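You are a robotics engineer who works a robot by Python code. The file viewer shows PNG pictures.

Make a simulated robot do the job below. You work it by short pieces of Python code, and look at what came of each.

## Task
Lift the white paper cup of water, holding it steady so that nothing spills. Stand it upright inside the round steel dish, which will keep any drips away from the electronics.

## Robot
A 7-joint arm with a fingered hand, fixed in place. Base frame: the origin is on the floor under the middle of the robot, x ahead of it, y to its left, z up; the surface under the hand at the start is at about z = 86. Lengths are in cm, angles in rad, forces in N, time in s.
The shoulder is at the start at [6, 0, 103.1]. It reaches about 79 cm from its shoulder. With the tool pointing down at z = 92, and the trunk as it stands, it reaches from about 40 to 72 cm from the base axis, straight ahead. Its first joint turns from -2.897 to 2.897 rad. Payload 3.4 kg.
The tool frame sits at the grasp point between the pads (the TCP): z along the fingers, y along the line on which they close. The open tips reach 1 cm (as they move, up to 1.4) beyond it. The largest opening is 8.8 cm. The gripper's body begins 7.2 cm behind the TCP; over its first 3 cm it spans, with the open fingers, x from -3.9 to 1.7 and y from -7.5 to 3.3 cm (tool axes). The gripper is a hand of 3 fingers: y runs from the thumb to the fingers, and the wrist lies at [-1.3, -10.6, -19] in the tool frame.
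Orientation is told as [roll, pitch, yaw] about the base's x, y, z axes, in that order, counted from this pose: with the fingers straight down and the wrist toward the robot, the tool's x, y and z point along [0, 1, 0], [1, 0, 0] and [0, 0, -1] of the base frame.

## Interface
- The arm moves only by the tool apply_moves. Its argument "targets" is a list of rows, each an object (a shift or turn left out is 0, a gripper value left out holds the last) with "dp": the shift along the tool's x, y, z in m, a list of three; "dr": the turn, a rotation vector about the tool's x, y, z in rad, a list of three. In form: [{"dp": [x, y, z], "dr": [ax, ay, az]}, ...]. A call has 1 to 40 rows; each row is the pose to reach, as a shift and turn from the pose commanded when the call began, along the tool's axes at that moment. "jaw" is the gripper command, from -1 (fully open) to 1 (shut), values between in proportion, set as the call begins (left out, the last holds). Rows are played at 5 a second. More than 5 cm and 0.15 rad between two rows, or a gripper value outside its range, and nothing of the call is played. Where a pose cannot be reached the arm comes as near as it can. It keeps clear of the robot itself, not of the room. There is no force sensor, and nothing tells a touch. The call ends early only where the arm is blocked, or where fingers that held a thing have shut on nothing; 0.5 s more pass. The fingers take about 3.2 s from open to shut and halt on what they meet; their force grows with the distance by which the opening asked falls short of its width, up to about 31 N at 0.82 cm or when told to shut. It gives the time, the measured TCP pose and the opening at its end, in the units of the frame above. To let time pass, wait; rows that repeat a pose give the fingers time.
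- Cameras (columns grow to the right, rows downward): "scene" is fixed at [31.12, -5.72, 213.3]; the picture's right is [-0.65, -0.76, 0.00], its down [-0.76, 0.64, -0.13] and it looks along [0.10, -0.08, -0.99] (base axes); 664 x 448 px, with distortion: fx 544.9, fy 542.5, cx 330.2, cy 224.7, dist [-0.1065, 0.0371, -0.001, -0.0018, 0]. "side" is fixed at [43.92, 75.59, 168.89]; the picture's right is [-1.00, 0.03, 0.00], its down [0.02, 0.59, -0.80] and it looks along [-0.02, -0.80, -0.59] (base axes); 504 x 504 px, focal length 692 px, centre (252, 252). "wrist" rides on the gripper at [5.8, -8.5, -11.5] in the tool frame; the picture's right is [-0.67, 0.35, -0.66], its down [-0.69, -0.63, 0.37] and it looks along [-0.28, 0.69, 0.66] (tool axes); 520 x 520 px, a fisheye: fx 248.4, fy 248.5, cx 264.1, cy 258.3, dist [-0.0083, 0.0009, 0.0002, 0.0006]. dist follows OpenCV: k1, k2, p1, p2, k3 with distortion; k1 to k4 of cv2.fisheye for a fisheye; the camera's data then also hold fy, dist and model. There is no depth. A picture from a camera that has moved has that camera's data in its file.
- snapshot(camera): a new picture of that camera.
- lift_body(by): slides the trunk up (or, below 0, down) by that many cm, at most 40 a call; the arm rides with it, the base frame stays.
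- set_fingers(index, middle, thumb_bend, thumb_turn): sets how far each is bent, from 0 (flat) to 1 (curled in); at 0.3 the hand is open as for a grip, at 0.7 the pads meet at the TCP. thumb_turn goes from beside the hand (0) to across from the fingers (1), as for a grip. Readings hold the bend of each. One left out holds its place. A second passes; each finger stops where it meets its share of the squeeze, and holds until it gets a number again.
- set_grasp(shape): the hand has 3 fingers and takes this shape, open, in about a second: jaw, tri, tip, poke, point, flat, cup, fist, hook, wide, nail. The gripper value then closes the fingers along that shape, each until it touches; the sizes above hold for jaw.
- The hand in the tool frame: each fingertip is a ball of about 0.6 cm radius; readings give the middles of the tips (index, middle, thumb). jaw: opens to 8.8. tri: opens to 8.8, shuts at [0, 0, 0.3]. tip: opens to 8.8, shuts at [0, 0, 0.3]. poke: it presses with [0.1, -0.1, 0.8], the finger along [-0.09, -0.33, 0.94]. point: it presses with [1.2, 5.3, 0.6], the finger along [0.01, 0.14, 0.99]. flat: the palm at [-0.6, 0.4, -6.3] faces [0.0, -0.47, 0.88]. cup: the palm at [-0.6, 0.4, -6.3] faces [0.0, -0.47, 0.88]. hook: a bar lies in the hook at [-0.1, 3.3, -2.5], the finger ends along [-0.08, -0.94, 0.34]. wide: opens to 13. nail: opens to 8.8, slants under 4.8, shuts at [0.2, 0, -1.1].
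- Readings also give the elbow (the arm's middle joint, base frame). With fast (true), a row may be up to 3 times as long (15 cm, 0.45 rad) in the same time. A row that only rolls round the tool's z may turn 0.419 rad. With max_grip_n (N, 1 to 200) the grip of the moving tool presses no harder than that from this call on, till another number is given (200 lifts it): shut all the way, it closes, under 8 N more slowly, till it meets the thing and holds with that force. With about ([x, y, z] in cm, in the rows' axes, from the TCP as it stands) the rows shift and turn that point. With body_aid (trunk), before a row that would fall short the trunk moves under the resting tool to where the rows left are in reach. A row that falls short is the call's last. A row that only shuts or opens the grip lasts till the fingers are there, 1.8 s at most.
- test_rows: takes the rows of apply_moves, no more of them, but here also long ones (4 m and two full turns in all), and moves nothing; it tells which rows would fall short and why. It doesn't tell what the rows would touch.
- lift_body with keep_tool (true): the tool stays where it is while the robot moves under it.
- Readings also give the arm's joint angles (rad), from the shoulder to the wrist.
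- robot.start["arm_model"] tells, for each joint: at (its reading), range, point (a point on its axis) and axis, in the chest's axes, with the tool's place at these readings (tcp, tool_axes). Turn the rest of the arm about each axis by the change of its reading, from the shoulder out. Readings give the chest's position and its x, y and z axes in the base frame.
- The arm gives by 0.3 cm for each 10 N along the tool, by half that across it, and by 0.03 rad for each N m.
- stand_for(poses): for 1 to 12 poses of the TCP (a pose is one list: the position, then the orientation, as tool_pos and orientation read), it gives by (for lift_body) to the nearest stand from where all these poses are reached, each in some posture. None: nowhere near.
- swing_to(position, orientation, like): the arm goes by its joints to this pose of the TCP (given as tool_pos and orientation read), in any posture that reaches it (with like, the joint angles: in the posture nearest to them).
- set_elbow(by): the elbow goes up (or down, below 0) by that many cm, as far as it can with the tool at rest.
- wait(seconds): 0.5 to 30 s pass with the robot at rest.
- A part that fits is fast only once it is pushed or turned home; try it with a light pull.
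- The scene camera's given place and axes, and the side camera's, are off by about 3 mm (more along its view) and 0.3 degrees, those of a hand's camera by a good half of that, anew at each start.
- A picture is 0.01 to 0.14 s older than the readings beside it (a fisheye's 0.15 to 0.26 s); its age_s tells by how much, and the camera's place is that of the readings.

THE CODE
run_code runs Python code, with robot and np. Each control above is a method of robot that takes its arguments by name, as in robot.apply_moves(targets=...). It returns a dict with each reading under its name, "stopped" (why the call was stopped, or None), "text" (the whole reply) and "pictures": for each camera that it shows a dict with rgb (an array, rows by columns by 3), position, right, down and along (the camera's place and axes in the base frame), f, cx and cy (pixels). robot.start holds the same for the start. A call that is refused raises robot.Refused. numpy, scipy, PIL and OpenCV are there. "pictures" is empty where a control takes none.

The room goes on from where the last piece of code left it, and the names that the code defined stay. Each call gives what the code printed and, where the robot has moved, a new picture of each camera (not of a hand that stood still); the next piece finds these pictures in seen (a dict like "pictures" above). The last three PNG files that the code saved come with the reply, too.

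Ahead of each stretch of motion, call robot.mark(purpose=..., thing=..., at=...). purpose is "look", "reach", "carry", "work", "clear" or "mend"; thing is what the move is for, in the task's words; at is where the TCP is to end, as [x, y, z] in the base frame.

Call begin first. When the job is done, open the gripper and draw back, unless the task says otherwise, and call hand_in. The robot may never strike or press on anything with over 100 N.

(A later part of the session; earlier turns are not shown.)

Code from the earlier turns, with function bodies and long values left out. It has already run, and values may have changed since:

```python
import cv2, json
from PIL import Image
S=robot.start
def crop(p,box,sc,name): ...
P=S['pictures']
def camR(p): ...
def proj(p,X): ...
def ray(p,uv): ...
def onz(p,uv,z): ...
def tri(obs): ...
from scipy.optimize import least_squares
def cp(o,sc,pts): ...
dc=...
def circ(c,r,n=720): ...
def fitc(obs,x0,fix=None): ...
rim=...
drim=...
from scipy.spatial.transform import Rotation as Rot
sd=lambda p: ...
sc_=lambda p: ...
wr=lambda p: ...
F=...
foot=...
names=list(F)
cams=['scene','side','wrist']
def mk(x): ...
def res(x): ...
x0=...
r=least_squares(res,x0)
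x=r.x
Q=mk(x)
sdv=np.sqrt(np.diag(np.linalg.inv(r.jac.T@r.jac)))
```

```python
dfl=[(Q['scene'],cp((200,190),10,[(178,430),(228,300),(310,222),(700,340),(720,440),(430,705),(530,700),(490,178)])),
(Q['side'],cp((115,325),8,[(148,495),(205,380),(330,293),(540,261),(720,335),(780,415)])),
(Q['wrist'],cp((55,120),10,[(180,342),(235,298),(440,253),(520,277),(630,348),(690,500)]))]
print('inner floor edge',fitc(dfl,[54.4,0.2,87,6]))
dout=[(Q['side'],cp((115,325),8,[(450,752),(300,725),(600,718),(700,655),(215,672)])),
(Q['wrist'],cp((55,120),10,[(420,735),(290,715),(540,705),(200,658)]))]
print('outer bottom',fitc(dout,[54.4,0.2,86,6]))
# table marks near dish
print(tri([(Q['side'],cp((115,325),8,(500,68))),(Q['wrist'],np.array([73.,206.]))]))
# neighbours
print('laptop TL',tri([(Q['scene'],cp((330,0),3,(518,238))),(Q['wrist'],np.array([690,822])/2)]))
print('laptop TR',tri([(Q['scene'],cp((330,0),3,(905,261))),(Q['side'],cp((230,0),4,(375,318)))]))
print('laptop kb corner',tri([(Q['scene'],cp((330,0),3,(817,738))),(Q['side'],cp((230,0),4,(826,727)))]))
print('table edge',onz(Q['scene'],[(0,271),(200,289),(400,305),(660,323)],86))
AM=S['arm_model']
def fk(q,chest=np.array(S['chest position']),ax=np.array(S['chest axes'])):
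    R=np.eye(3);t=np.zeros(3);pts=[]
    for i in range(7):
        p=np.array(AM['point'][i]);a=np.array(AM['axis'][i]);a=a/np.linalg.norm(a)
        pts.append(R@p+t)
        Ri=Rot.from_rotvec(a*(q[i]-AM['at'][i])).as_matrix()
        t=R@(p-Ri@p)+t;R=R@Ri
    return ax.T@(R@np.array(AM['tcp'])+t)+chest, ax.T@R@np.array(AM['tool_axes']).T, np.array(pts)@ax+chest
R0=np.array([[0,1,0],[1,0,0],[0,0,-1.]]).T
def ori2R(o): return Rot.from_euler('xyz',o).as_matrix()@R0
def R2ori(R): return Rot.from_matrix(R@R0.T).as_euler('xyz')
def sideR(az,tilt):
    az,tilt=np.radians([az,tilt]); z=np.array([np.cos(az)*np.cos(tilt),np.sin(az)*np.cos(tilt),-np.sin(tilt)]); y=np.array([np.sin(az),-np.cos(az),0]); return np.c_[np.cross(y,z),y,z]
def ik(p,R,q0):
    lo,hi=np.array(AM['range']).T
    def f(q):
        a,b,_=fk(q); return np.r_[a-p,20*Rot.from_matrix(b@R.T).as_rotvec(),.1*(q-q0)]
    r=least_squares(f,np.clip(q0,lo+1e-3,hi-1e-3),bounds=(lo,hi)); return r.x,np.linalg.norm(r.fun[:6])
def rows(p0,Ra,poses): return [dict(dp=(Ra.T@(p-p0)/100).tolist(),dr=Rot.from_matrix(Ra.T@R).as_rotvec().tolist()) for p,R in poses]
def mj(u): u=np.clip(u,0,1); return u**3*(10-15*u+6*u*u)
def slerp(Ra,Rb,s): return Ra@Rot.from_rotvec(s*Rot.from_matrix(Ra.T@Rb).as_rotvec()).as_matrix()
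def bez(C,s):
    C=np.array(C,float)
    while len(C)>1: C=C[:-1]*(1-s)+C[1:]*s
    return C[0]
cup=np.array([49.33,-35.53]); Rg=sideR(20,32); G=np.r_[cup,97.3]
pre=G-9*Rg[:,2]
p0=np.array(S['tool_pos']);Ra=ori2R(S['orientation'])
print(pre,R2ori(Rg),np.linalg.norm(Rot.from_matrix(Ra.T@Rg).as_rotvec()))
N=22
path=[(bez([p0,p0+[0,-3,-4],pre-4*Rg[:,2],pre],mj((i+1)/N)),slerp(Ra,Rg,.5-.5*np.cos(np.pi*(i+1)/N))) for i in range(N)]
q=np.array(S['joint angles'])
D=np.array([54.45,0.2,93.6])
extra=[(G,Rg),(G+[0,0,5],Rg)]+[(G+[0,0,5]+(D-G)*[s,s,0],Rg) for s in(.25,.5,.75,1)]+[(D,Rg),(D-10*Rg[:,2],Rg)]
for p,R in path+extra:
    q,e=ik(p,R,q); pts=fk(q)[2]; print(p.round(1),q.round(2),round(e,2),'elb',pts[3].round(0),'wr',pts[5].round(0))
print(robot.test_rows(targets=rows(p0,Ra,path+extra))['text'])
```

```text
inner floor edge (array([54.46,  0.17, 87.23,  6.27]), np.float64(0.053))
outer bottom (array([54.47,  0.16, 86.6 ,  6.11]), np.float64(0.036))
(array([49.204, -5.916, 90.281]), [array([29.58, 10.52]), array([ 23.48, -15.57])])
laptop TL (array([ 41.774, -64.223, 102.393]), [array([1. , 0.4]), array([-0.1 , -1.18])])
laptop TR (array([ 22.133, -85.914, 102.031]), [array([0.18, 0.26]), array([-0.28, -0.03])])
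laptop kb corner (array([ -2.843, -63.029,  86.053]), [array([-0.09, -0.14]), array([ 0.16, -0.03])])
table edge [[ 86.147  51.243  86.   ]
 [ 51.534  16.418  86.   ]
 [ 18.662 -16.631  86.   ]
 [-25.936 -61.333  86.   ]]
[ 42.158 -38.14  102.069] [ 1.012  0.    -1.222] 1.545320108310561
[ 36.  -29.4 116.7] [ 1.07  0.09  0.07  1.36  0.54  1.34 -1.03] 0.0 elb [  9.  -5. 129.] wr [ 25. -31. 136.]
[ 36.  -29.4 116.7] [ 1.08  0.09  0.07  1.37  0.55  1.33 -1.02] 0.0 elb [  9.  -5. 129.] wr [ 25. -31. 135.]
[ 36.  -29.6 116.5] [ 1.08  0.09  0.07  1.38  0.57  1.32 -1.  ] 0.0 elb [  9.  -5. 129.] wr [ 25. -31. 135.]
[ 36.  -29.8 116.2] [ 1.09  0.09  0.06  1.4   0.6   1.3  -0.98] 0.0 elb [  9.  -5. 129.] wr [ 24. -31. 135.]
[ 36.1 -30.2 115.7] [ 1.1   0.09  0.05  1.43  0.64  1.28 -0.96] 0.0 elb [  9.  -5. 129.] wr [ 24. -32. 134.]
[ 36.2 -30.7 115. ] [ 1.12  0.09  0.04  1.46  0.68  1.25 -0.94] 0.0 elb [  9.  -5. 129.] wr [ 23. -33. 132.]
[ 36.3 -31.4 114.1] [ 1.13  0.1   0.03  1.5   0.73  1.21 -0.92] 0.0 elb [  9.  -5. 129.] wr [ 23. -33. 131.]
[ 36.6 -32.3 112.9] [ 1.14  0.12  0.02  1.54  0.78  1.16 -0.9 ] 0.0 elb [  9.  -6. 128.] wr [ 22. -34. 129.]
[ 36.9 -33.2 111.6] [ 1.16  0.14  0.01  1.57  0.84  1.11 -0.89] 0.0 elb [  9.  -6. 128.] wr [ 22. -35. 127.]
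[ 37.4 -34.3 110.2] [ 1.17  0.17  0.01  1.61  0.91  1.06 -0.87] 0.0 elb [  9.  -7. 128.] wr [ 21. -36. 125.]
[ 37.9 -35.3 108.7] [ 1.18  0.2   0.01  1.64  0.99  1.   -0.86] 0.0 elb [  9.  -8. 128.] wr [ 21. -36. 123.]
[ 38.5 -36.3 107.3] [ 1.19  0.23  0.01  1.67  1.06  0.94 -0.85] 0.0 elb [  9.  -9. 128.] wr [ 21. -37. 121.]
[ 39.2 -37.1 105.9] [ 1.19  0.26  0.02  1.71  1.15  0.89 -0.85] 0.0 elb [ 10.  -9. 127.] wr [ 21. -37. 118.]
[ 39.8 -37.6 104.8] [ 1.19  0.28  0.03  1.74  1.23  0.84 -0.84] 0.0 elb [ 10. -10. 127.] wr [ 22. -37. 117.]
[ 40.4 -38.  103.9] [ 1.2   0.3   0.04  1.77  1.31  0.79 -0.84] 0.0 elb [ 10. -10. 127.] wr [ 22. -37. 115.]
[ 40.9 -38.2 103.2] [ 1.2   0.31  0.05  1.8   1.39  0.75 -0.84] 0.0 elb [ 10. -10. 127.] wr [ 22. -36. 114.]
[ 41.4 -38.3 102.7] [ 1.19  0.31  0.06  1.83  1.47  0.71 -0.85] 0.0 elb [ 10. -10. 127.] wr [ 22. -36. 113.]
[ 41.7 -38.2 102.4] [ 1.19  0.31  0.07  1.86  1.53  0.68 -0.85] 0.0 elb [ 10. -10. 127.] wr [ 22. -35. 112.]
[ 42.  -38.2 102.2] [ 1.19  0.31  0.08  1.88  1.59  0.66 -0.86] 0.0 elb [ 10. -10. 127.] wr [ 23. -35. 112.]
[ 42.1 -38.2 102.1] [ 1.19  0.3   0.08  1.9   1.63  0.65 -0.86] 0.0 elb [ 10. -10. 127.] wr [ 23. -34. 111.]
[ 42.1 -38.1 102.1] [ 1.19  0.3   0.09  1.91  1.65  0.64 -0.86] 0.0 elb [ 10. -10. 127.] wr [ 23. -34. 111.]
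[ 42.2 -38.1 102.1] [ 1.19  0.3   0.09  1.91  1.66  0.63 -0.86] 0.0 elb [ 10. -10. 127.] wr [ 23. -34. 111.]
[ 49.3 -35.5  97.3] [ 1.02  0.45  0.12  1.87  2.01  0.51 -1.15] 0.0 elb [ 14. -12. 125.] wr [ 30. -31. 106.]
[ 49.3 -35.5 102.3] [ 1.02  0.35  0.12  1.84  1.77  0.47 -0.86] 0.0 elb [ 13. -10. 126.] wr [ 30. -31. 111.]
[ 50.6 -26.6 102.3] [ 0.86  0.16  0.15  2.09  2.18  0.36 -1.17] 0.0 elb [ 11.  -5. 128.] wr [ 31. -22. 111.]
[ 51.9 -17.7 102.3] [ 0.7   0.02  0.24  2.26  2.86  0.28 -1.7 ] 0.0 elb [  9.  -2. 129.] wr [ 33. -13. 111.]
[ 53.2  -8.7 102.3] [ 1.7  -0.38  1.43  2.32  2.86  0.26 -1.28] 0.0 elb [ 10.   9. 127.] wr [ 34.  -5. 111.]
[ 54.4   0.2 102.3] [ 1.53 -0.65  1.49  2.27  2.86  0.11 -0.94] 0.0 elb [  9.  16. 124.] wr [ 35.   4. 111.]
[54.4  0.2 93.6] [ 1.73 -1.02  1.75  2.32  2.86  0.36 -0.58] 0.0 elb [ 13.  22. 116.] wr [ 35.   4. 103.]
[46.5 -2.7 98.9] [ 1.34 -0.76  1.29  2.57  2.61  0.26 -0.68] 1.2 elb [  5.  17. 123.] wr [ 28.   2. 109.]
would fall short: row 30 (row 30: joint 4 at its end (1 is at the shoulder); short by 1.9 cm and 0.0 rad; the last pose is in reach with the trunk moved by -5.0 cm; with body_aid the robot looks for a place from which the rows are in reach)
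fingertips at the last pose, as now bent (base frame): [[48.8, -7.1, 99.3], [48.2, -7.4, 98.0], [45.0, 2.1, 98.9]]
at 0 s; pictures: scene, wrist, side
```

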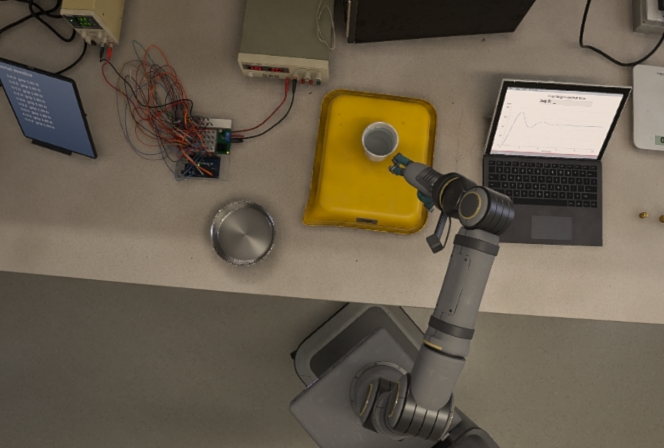

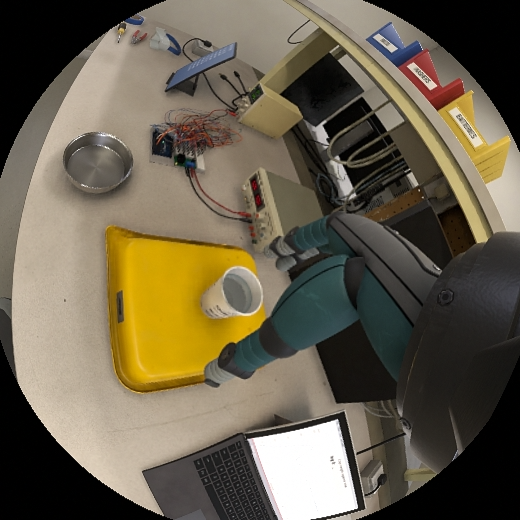

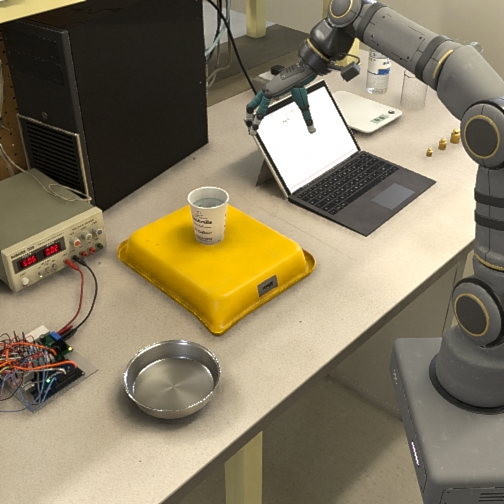

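```python
def smooth_path(C,N,Ra,Rb,rot_end=1.0):
    ss=np.linspace(0,1,400); pts=np.array([bez(C,s) for s in ss]); L=np.r_[0,np.cumsum(np.linalg.norm(np.diff(pts,axis=0),axis=1))]
    out=[]
    for i in range(N):
        u=(i+1)/N; e=.5-.5*np.cos(np.pi*u); er=.5-.5*np.cos(np.pi*min(1,u/rot_end))
        out.append((bez(C,np.interp(e*L[-1],L,ss)),slerp(Ra,Rb,er)))
    return out
for a0,a1,tl in((25,53,32),(28,56,32),(25,65,32)):
    Rg=sideR(a0,tl);Rd=sideR(a1,tl);pre=G-7*Rg[:,2]
    path=smooth_path([p0,p0+[0,-4,-4],pre-5*Rg[:,2],pre],20,Ra,Rg)
    extra=[(G,Rg),(G+[0,0,4],Rg)]+[(G+[0,0,4]+(D-G)*[s,s,0],slerp(Rg,Rd,s)) for s in(.25,.5,.75,1)]+[(D,Rd),(D-8*Rd[:,2],Rd),(D-12*Rd[:,2]+[0,0,6],Rd)]
    q=np.array(S['joint angles']);print(a0,a1,tl)
    for i,(p,R) in enumerate(path+extra):
        q,e=ik(p,R,q); pts=fk(q)[2]
        if i>=19 or i%5==4: print(p.round(1),q.round(2),round(e,2),'elb',pts[3].round(0),'wr',pts[5].round(0))
    print(robot.test_rows(targets=rows(p0,Ra,path+extra))['text'])
```

```text
25 53 32
[ 36.3 -31.4 114.5] [ 1.11  0.14  0.04  1.42  0.66  1.27 -0.97] 0.0 elb [  9.  -6. 128.] wr [ 24. -33. 132.]
[ 38.3 -35.6 108.9] [ 1.18  0.25  0.02  1.57  0.96  1.05 -0.85] 0.0 elb [ 10.  -9. 127.] wr [ 22. -37. 123.]
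[ 41.8 -38.3 103.1] [ 1.2   0.36  0.06  1.74  1.36  0.8  -0.81] 0.0 elb [ 11. -12. 126.] wr [ 23. -37. 113.]
[ 43.9 -38.  101. ] [ 1.19  0.39  0.11  1.82  1.6   0.68 -0.85] 0.0 elb [ 11. -12. 126.] wr [ 24. -36. 110.]
[ 49.3 -35.5  97.3] [ 1.08  0.49  0.16  1.81  1.83  0.56 -1.05] 0.0 elb [ 14. -13. 124.] wr [ 30. -33. 106.]
[ 49.3 -35.5 101.3] [ 1.07  0.41  0.15  1.79  1.67  0.55 -0.84] 0.0 elb [ 13. -12. 126.] wr [ 30. -33. 110.]
[ 50.6 -26.6 101.3] [ 1.01  0.27  0.21  1.99  1.78  0.55 -0.96] 0.0 elb [ 12.  -8. 127.] wr [ 31. -27. 110.]
[ 51.9 -17.7 101.3] [ 0.93  0.16  0.29  2.14  1.89  0.54 -1.05] 0.0 elb [ 11.  -5. 128.] wr [ 32. -20. 110.]
[ 53.2  -8.7 101.3] [ 0.82  0.1   0.39  2.22  2.02  0.5  -1.13] 0.0 elb [ 11.  -3. 129.] wr [ 34. -13. 110.]
[ 54.4   0.2 101.3] [ 0.7   0.09  0.49  2.23  2.17  0.43 -1.23] 0.0 elb [ 11.  -2. 129.] wr [ 36.  -7. 110.]
[54.4  0.2 93.6] [ 0.57  0.32  0.36  2.27  2.51  0.58 -1.68] 0.0 elb [ 16.  -5. 127.] wr [ 36.  -7. 103.]
[50.4 -5.2 97.8] [ 0.71  0.11  0.27  2.34  2.06  0.64 -1.28] 0.0 elb [ 11.  -3. 129.] wr [ 32. -12. 107.]
[ 48.3  -7.9 106. ] [ 0.78 -0.12  0.21  2.27  1.6   0.69 -0.76] 0.0 elb [  7.   0. 129.] wr [ 30. -15. 115.]
every row is in reach
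fingertips at the last pose, as now bent (base frame): [[52.7, -10.5, 106.4], [52.4, -11.1, 105.1], [44.6, -4.8, 106.0]]
28 56 32
[ 36.3 -31.4 114.5] [ 1.11  0.14  0.05  1.41  0.66  1.27 -0.98] 0.0 elb [  9.  -6. 128.] wr [ 24. -34. 132.]
[ 38.4 -35.8 108.9] [ 1.18  0.27  0.02  1.53  0.95  1.08 -0.85] 0.0 elb [ 10. -10. 127.] wr [ 22. -38. 123.]
[ 41.9 -38.6 103.1] [ 1.21  0.4   0.06  1.68  1.32  0.85 -0.79] 0.0 elb [ 11. -12. 126.] wr [ 23. -39. 114.]
[ 44.1 -38.3 101. ] [ 1.2   0.43  0.11  1.77  1.53  0.73 -0.82] 0.0 elb [ 11. -13. 125.] wr [ 24. -37. 110.]
[ 49.3 -35.5  97.3] [ 1.11  0.52  0.17  1.78  1.73  0.6  -0.99] 0.0 elb [ 14. -14. 124.] wr [ 30. -34. 106.]
[ 49.3 -35.5 101.3] [ 1.09  0.43  0.15  1.75  1.6   0.6  -0.81] 0.0 elb [ 13. -12. 125.] wr [ 30. -34. 110.]
[ 50.6 -26.6 101.3] [ 1.03  0.29  0.22  1.96  1.7   0.6  -0.92] 0.0 elb [ 12.  -9. 127.] wr [ 31. -28. 110.]
[ 51.9 -17.7 101.3] [ 0.95  0.19  0.3   2.11  1.8   0.58 -1.01] 0.0 elb [ 11.  -6. 128.] wr [ 32. -21. 110.]
[ 53.2  -8.7 101.3] [ 0.85  0.12  0.39  2.19  1.91  0.54 -1.07] 0.0 elb [ 11.  -4. 128.] wr [ 34. -14. 110.]
[ 54.4   0.2 101.3] [ 0.73  0.11  0.49  2.21  2.04  0.47 -1.15] 0.0 elb [ 11.  -3. 129.] wr [ 36.  -8. 110.]
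[54.4  0.2 93.6] [ 0.61  0.34  0.38  2.24  2.39  0.59 -1.61] 0.0 elb [ 16.  -6. 126.] wr [ 36.  -8. 103.]
[50.7 -5.4 97.8] [ 0.75  0.15  0.29  2.3   1.96  0.67 -1.23] 0.0 elb [ 12.  -4. 128.] wr [ 32. -13. 107.]
[ 48.8  -8.2 106. ] [ 0.81 -0.07  0.23  2.22  1.56  0.75 -0.76] 0.0 elb [  8.  -1. 129.] wr [ 31. -16. 115.]
every row is in reach
fingertips at the last pose, as now bent (base frame): [[53.2, -10.6, 106.4], [53.0, -11.2, 105.1], [44.8, -5.3, 106.0]]
25 65 32
[ 36.3 -31.4 114.5] [ 1.11  0.14  0.04  1.42  0.66  1.27 -0.97] 0.0 elb [  9.  -6. 128.] wr [ 24. -33. 132.]
[ 38.3 -35.6 108.9] [ 1.18  0.25  0.02  1.57  0.96  1.05 -0.85] 0.0 elb [ 10.  -9. 127.] wr [ 22. -37. 123.]
[ 41.8 -38.3 103.1] [ 1.2   0.36  0.06  1.74  1.36  0.8  -0.81] 0.0 elb [ 11. -12. 126.] wr [ 23. -37. 113.]
[ 43.9 -38.  101. ] [ 1.19  0.39  0.11  1.82  1.6   0.68 -0.85] 0.0 elb [ 11. -12. 126.] wr [ 24. -36. 110.]
[ 49.3 -35.5  97.3] [ 1.08  0.49  0.16  1.81  1.83  0.56 -1.05] 0.0 elb [ 14. -13. 124.] wr [ 30. -33. 106.]
[ 49.3 -35.5 101.3] [ 1.07  0.41  0.15  1.79  1.67  0.55 -0.84] 0.0 elb [ 13. -12. 126.] wr [ 30. -33. 110.]
[ 50.6 -26.6 101.3] [ 1.02  0.29  0.21  1.96  1.7   0.6  -0.92] 0.0 elb [ 12.  -9. 127.] wr [ 31. -28. 110.]
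[ 51.9 -17.7 101.3] [ 0.96  0.21  0.28  2.07  1.72  0.63 -0.97] 0.0 elb [ 12.  -7. 128.] wr [ 33. -22. 110.]
[ 53.2  -8.7 101.3] [ 0.87  0.17  0.37  2.13  1.73  0.63 -0.99] 0.0 elb [ 12.  -5. 128.] wr [ 35. -16. 110.]
[ 54.4   0.2 101.3] [ 0.76  0.19  0.47  2.11  1.74  0.59 -1.  ] 0.0 elb [ 13.  -4. 128.] wr [ 38. -11. 110.]
[54.4  0.2 93.6] [ 0.7   0.41  0.41  2.15  2.02  0.63 -1.42] 0.0 elb [ 17.  -7. 126.] wr [ 38. -11. 103.]
[51.6 -5.9 97.8] [ 0.81  0.27  0.31  2.14  1.69  0.76 -1.11] 0.0 elb [ 14.  -7. 127.] wr [ 35. -17. 107.]
[ 50.1  -9.  106. ] [ 0.86  0.09  0.25  2.04  1.41  0.88 -0.75] 0.0 elb [ 10.  -4. 129.] wr [ 33. -20. 115.]
every row is in reach
fingertips at the last pose, as now bent (base frame): [[54.9, -10.6, 106.4], [54.8, -11.3, 105.1], [45.8, -6.8, 106.0]]
at 0 s; pictures: scene, wrist, side
```

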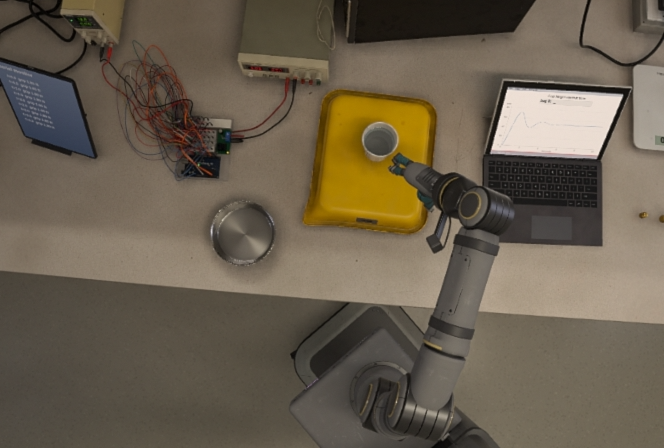

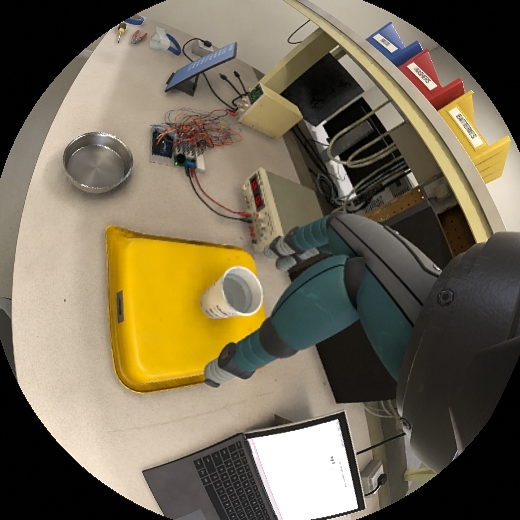

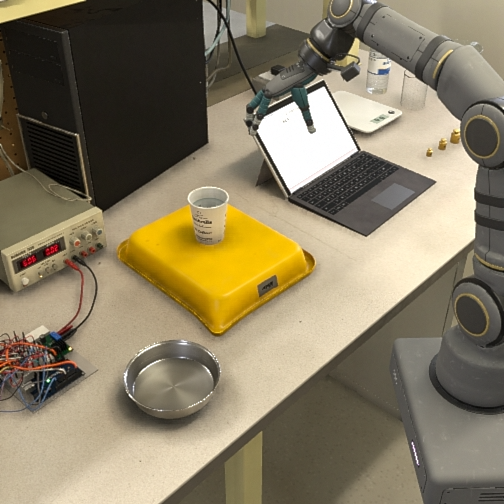

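```python
Rg=sideR(28,30);Rd=sideR(56,30);pre=G-6*Rg[:,2]
path=smooth_path([p0,p0+[0,-4,-4],pre-5*Rg[:,2],pre],19,Ra,Rg)
def steps(p,R,path):
    a=[(p,R)]+path
    return max(np.linalg.norm(a[i+1][0]-a[i][0]) for i in range(len(path))),max(np.linalg.norm(Rot.from_matrix(a[i][1].T@a[i+1][1]).as_rotvec()) for i in range(len(path)))
print(steps(p0,Ra,path))
robot.mark(purpose='reach',thing='white paper cup of water',at=G.tolist())
r=robot.apply_moves(targets=rows(p0,Ra,path)); print(r['text'],r['stopped']); print(pre,R2ori(Rg))
```

```text
(np.float64(1.784131089770891), np.float64(0.12135571609414277))
t: 4.2
tool_pos: [44.74, -37.85, 100.32]
orientation: [1.045, 0.002, -1.081]
grip_width: 8.76
shape: jaw
bend: [0.3, 0.3, 0.3, 0.97]
fingertips: [[0.5, 4.84, 0.21], [-0.92, 4.99, 0.4], [-0.02, -5.07, 0.05]]
joint angles: [1.189, 0.454, 0.11, 1.773, 1.593, 0.744, -0.862]
elbow: [11.82, -13.35, 124.8]
joints allow a turn about the tool's z of: [1.92, -1.92]
trunk travel left (down, up): [-50.4, 8.6]
chest position: [-0.14, -0.07, 102.98]
chest axes: [[1.0, 0.0, 0.0005], [0.0, 1.0, 0.0001], [-0.0005, -0.0001, 1.0]] None
[ 44.742 -37.969 100.3  ] [ 1.047  0.    -1.082]
at 4 s; pictures: scene, wrist, side
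```

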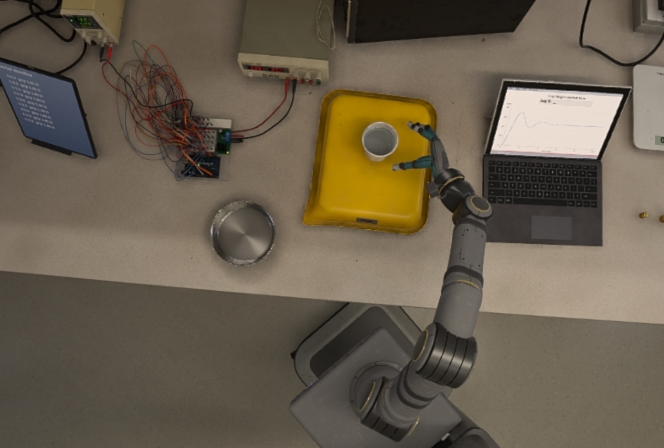

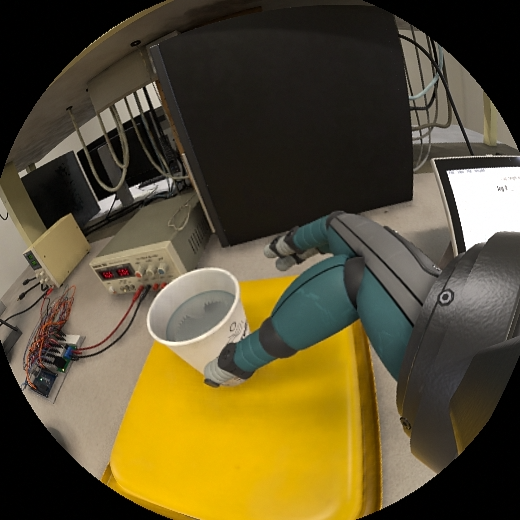

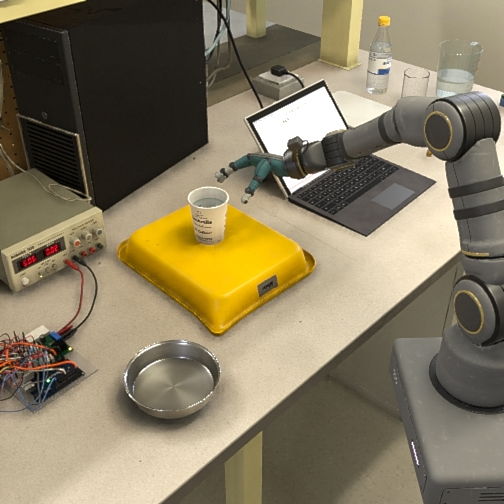

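```python
from PIL import ImageDraw
def cal(c,p):
    if c=='wrist': return p
    d=dict(Q[c]); d['rgb']=p['rgb']; return d
def overlay(p,box,sc,name,curves=[],pts=[]):
    im=Image.fromarray(np.asarray(p['rgb']).astype(np.uint8)).crop(box); im=im.resize((im.width*sc,im.height*sc),Image.BICUBIC); d=ImageDraw.Draw(im)
    for C in curves:
        for u,v in (proj(p,C)-box[:2])*sc: d.ellipse((u-1.2,v-1.2,u+1.2,v+1.2),fill='red')
    for X in pts:
        u,v=(proj(p,X)[0]-box[:2])*sc; d.ellipse((u-4,v-4,u+4,v+4),outline='lime',width=2)
    im.save(name)
def tips(r): return np.array(r['tool_pos'])+np.array(r['fingertips'])@ori2R(r['orientation']).T
cv=[circ([*cup,99.79],3.76,60),circ([*cup,90.68],2.7,40)]
overlay(cal('scene',seen['scene']),(350,105,460,195),9,'a.png',cv,tips(r))
overlay(cal('side',seen['side']),(175,140,305,255),8,'b.png',cv,tips(r))
overlay(seen['wrist'],(135,210,345,400),5,'c.png',cv,tips(r))
```

```text
at 4 s; pictures: a.png, b.png, c.png
```

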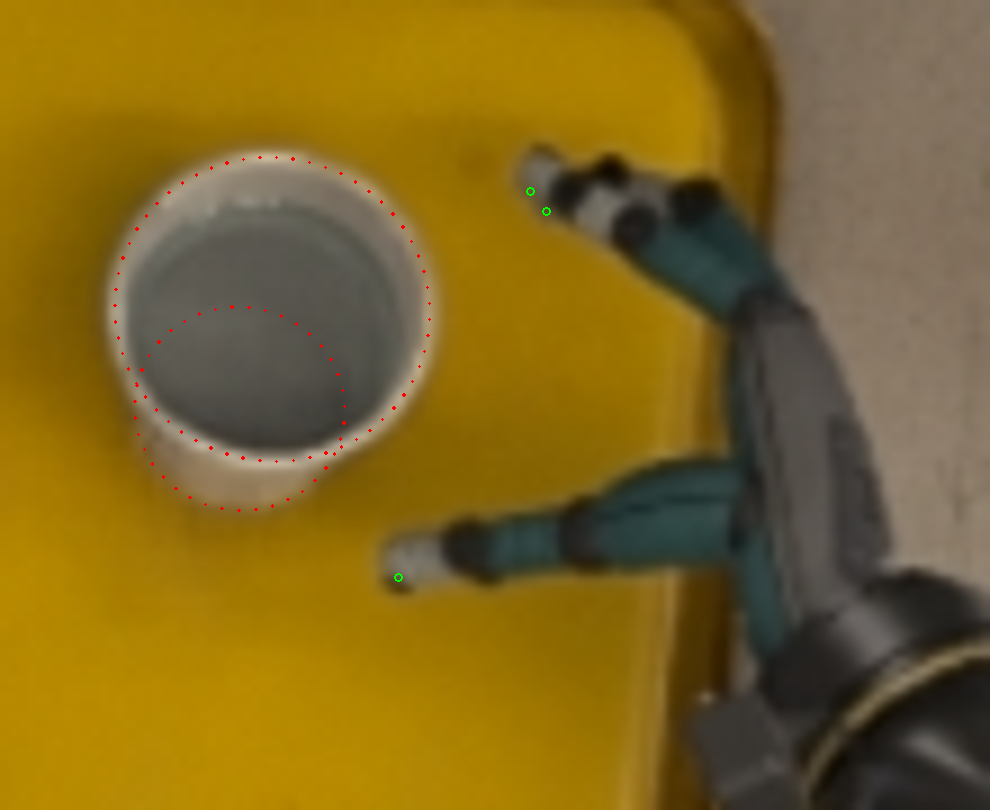

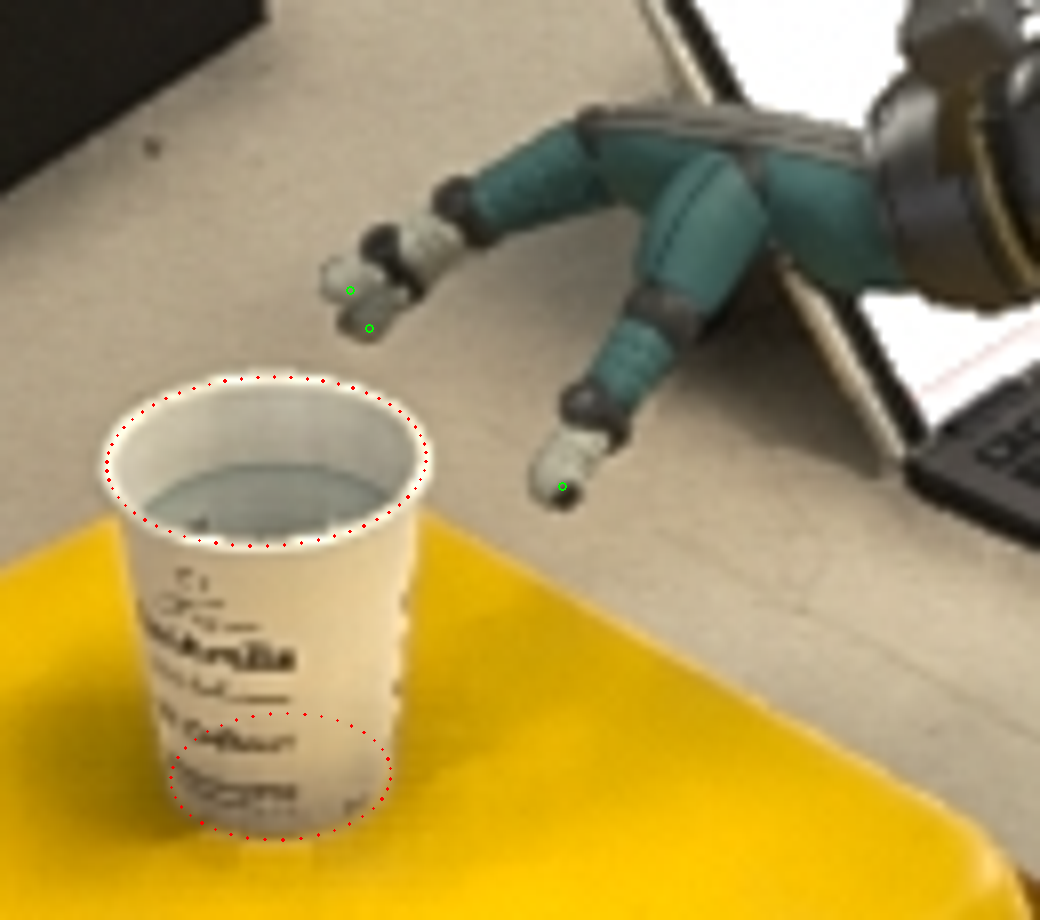

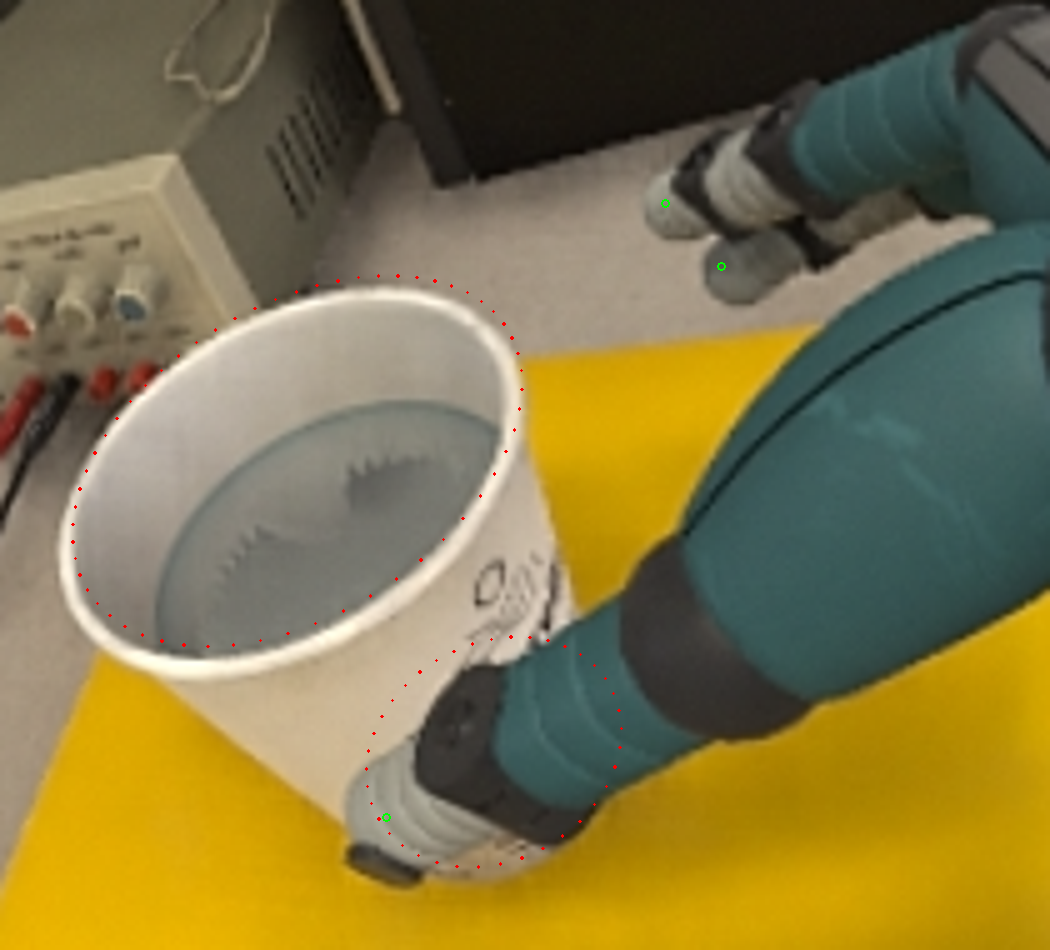

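```python
W2=dict(seen['wrist']); T2=tips(r)
rim2=cp((135,210),5,[(380,293),(513,400),(67,550),(210,669),(470,316),(250,328),(122,422),(100,630),(340,630),(455,540)])
foot2=cp((135,210),5,[(470,884),(520,874)])
tipobs={'scene':[(0,cp((350,105),9,(539,172))),(2,cp((350,105),9,(404,562)))],'side':[(0,cp((175,140),8,(344,280))),(1,cp((175,140),8,(363,317))),(2,cp((175,140),8,(557,477)))]}
def wadj(p,d):
    # same mount error, in camera axes
    C0=camR(P['wrist']);C=camR(p); q=dict(p); q['position']=p['position']+C.T@C0@d[:3]; R=Rot.from_rotvec(C.T@C0@d[3:]).as_matrix()
    for k in('right','down','along'): q[k]=R@p[k]
    return q
def res2(x):
    out=list(res(x)); Qx=mk(x); k=18+3*len(names); w=wadj(W2,x[12:18])
    q=onz(w,rim2,x[k+2]); out+=list((np.hypot(q[:,0]-x[k],q[:,1]-x[k+1])-x[k+3])/.1)
    q=onz(w,foot2,x[k+4]); out+=list((np.hypot(q[:,0]-x[k],q[:,1]-x[k+1])-x[k+5])/.1)
    for c,l in tipobs.items():
        for i,uv in l: out+=list((proj(Qx[c],T2[i])[0]-uv)/.7)
    return np.array(out)
rr=least_squares(res2,x); x2=rr.x; Q=mk(x2); print(x2[:18].reshape(3,6),np.std(rr.fun))
for j,n in enumerate(names): print(n,x2[18+3*j:21+3*j])
print(x2[-8:])
print('wrist only',fitc([(W2,rim2)],[49.3,-35.4,99.7,3.75]))
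for z in(99.4,99.5,99.6,99.7):
    q=onz(W2,rim2,z); f=least_squares(lambda c:np.hypot(q[:,0]-c[0],q[:,1]-c[1])-c[2],[49,-35,3.7]); print(z,f.x)
```

```text
[[ 0.086 -0.026 -0.526 -0.     0.001 -0.001]
 [ 0.071  0.237  0.089 -0.    -0.001 -0.002]
 [-0.089  0.127  0.079  0.004  0.001  0.002]] 0.6326042406047256
t1 [ 61.465 -34.208  90.733]
t2 [ 59.28  -32.851  90.822]
t3 [ 50.189 -44.128  90.899]
t4 [ 40.493 -29.285  90.927]
tab1 [ 71.229 -33.548  85.994]
tab2 [ 32.957 -15.326  86.081]
dish [54.337  0.481 87.253]
lab1 [ 40.388 -21.606  89.398]
lab2 [ 36.775 -24.924  89.182]
[ 49.213 -35.177  99.863   3.748  90.725   2.687  90.15    7.46 ]
wrist only (array([ 34.33, -33.77, 111.04,   0.  ]), np.float64(0.0))
99.4 [ 49.542 -35.302   3.819]
99.5 [ 49.411 -35.289   3.786]
99.6 [ 49.281 -35.275   3.753]
99.7 [ 49.15  -35.262   3.72 ]
at 4 s; pictures: none, as the robot has not moved
```

```python
cup=np.array([49.25,-35.25]); G=np.r_[cup,97.25]
cur=(pre.copy(),Rg.copy())
def go(path,**kw):
    global cur
    r=robot.apply_moves(targets=rows(cur[0],cur[1],path),**kw); cur=path[-1]; print(r['text'],'\nstopped',r['stopped'],'\naim',cur[0],R2ori(cur[1])); return r
r=go(smooth_path([pre,G-3.5*Rg[:,2],G],7,Rg,Rg))
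```

```text
t: 6.1
tool_pos: [49.3, -35.07, 97.39]
orientation: [1.045, 0.0, -1.081]
grip_width: 8.77
shape: jaw
bend: [0.3, 0.3, 0.3, 0.97]
fingertips: [[0.5, 4.84, 0.21], [-0.92, 4.99, 0.4], [-0.02, -5.07, 0.05]]
joint angles: [1.108, 0.52, 0.169, 1.791, 1.773, 0.632, -1.023]
elbow: [13.69, -14.01, 123.82]
joints allow a turn about the tool's z of: [0.175, -1.92]
trunk travel left (down, up): [-50.4, 8.6]
chest position: [-0.14, -0.07, 102.98]
chest axes: [[1.0, 0.0, 0.0005], [0.0, 1.0, 0.0002], [-0.0005, -0.0002, 1.0]] 
stopped None 
aim [ 49.25 -35.25  97.25] [ 1.047  0.    -1.082]
at 6 s; pictures: scene, wrist, side
```

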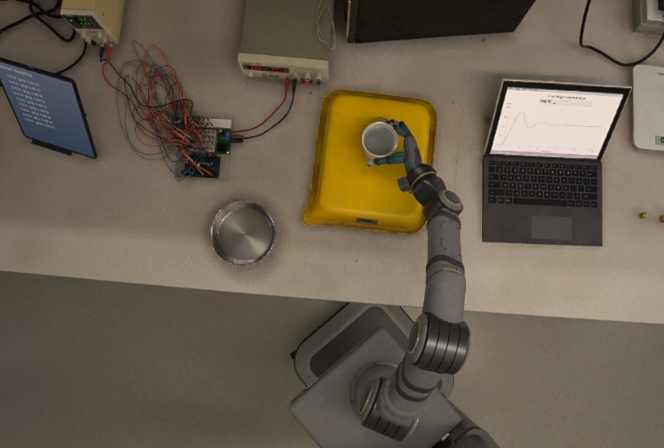

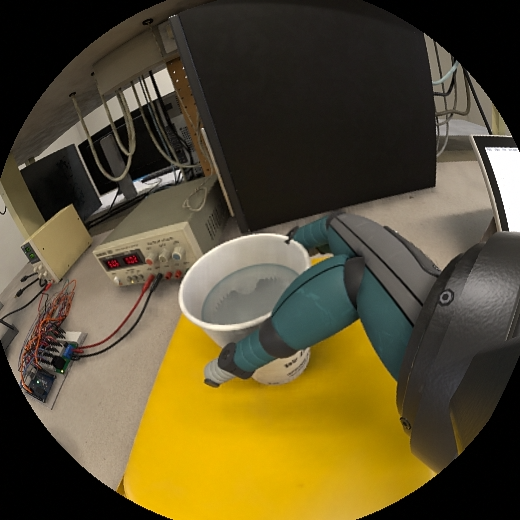

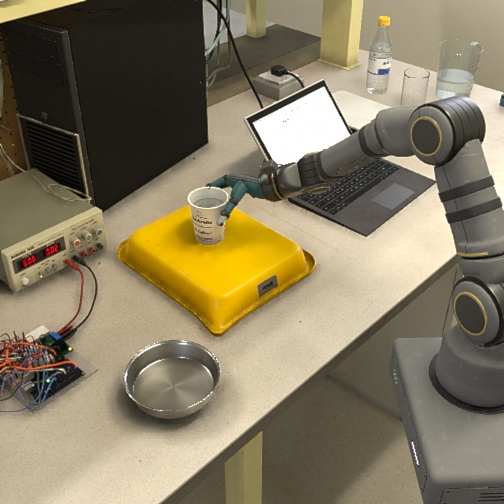

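```python
cv=[circ([*cup,99.8],3.75,60),circ([*cup,90.72],2.69,40)]
overlay(cal('scene',seen['scene']),(345,105,440,190),10,'a.png',cv,tips(r))
overlay(cal('side',seen['side']),(175,160,285,255),9,'b.png',cv,tips(r))
overlay(wadj(seen['wrist'],x2[12:18]),(165,205,375,400),5,'c.png',cv,tips(r))
before=dict(seen)
```

```text
at 6 s; pictures: a.png, b.png, c.png
```

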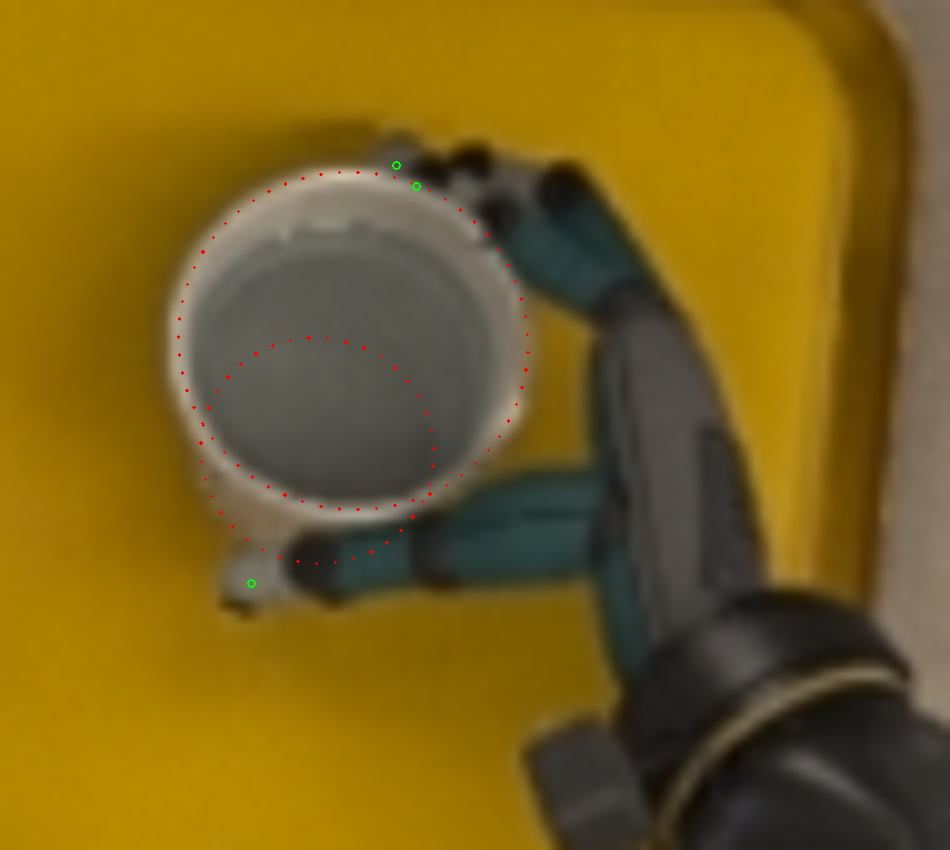

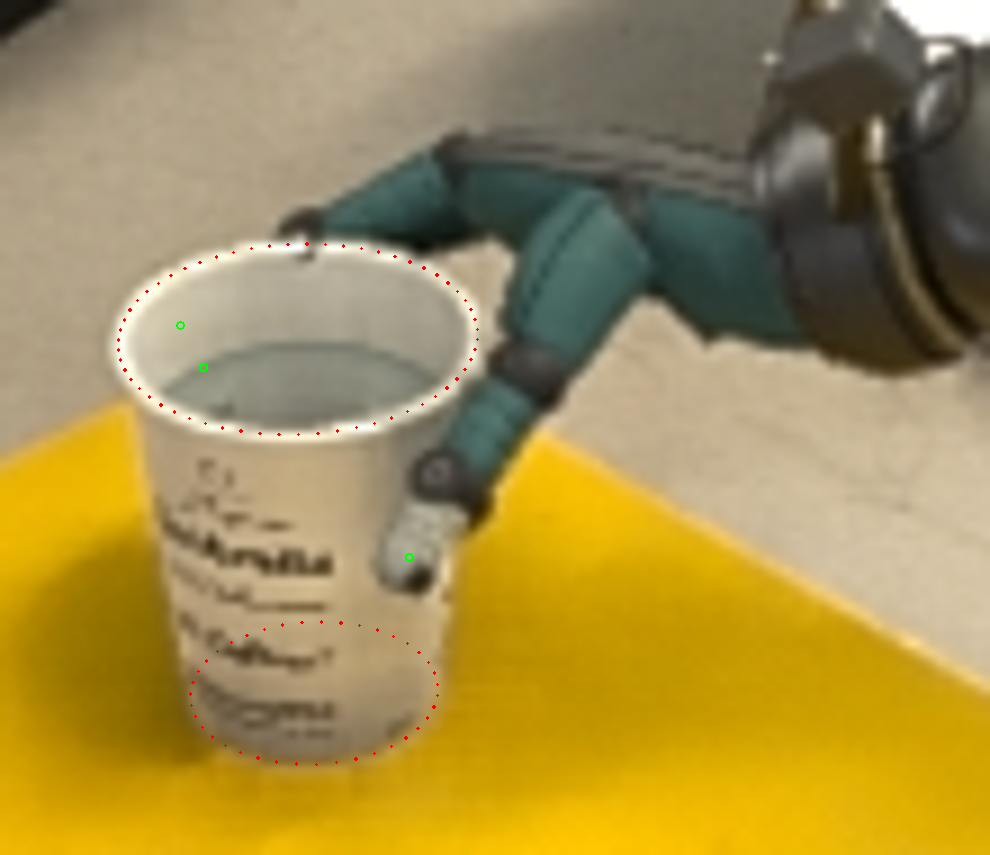

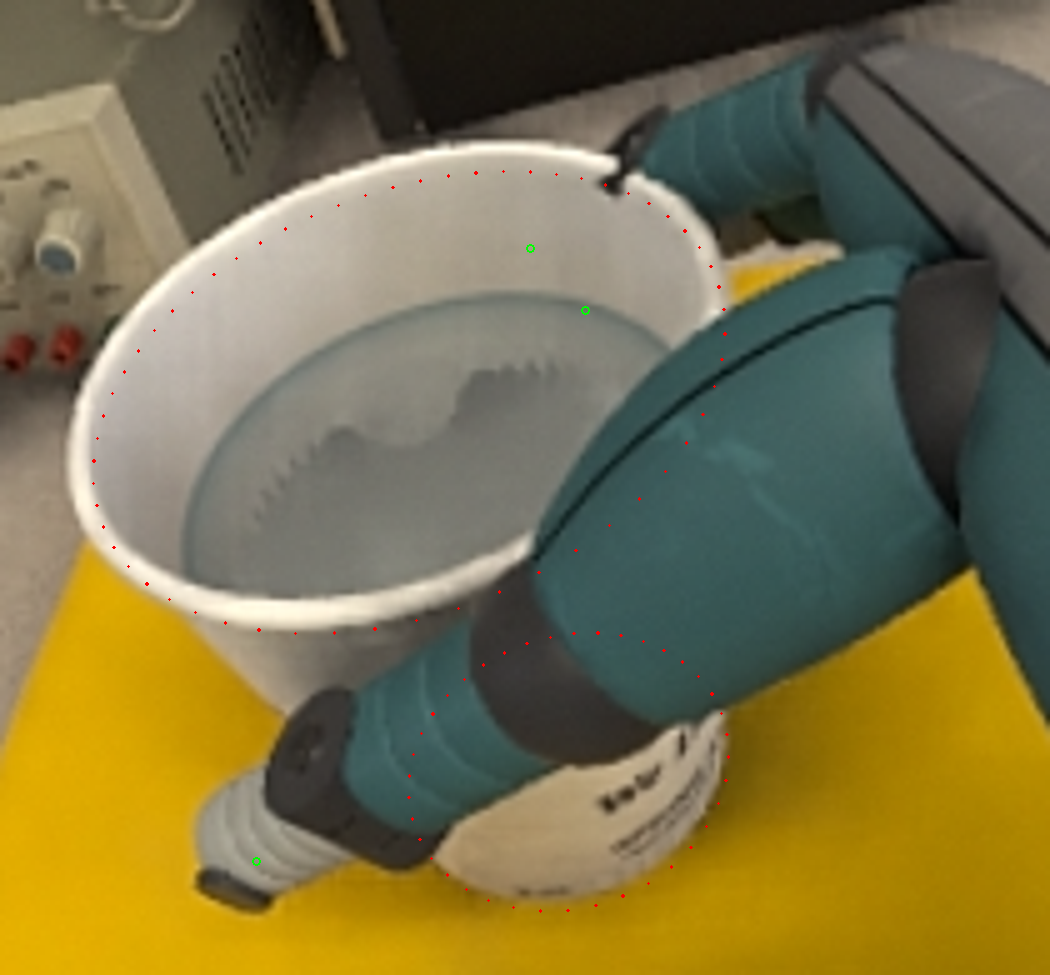

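```python
Rr=ori2R(r['orientation']); pr=np.array(r['tool_pos']); w3=wadj(seen['wrist'],x2[12:18])
K={'iMCP':((622,310),(455,160),(835,95)),'iPIP':((500,222),(303,235),(640,160)),'tMCP':((432,552),(528,370),(555,675)),'tIP':((318,570),(452,490),(350,785)),'ttip':((250,578),(405,562),(250,845))}
for k,(a,b,c) in K.items():
    X,e=tri([(Q['scene'],cp((345,105),10,a)),(Q['side'],cp((175,160),9,b)),(w3,cp((165,205),5,c))]); print(k,X,'tool',Rr.T@(X-pr),'rad',np.linalg.norm(X[:2]-cup).round(2),e)
# from the previous (unoccluded) view
w2=wadj(W2,x2[12:18]); p2=np.array([44.74,-37.85,100.32])
K2={'iPIP':((632,232),(465,212),(785,160)),'iDIP':((572,195),(388,258),(700,185)),'itip':((539,174),(344,280),(675,205)),'tMCP':((582,535),(662,315),(705,645)),'tIP':((472,550),(595,415),(500,755))}
for k,(a,b,c) in K2.items():
    X,e=tri([(Q['scene'],cp((350,105),9,a)),(Q['side'],cp((175,140),8,b)),(w2,cp((135,210),5,c))]); print(k,'tool',Rr.T@(X-p2),e)
def pair(c,box,sc,name,A,B):
    ims=[Image.fromarray(np.asarray(p[c]['rgb']).astype(np.uint8)).crop(box) for p in(A,B)]
    ims=[np.array(i.resize((i.width*sc,i.height*sc),Image.BICUBIC)) for i in ims]
    d=np.clip(128+1.5*(ims[1].astype(float)-ims[0]),0,255).astype(np.uint8)
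    Image.fromarray(np.hstack(ims+[d])).save(name)
pair('side',(180,178,240,250),7,'a.png',P,seen); pair('scene',(352,112,412,172),7,'b.png',P,seen)
```

```text
iMCP [ 45.913 -39.462 101.713] tool [ 1.202  2.282 -6.542] rad 5.37 [array([-0.66, -0.26]), array([ 0.13, -0.76]), array([1.86, 2.47])]
iPIP [ 49.225 -39.355  99.935] tool [ 1.157  3.746 -3.078] rad 4.11 [array([-0.18, -0.15]), array([ 0.05, -0.55]), array([0.25, 1.69])]
tMCP [ 44.527 -33.452 100.047] tool [ 0.566 -3.673 -4.319] rad 5.05 [array([0.5 , 0.14]), array([-0.41, -0.05]), array([-1.32,  0.9 ])]
tIP [ 46.128 -31.729  98.316] tool [ 0.185 -4.441 -1.527] rad 4.71 [array([ 0.16, -0.22]), array([-0.39, -0.36]), array([0.05, 2.78])]
ttip [ 47.093 -30.631  97.294] tool [-0.013 -4.955  0.17 ] rad 5.1 [array([-0.16, -0.02]), array([-0.27, -0.39]), array([0.94, 1.49])]
iPIP tool [ 0.842  3.665 -2.91 ] [array([0.16, 0.74]), array([-0.81,  0.04]), array([ 0.85, -1.13])]
iDIP tool [ 0.758  4.401 -0.921] [array([-0.2,  0.4]), array([-0.47, -0.39]), array([1.1 , 0.24])]
itip tool [0.556 4.937 0.194] [array([0.04, 0.09]), array([-0.07,  0.05]), array([ 0.02, -0.29])]
tMCP tool [ 0.473 -3.641 -4.33 ] [array([0.35, 0.47]), array([-0.27,  0.25]), array([-0.84, -2.1 ])]
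tIP tool [ 0.207 -4.431 -1.605] [array([0.21, 0.15]), array([-0.14,  0.08]), array([-0.46, -0.46])]
at 6 s; pictures: a.png, b.png
```

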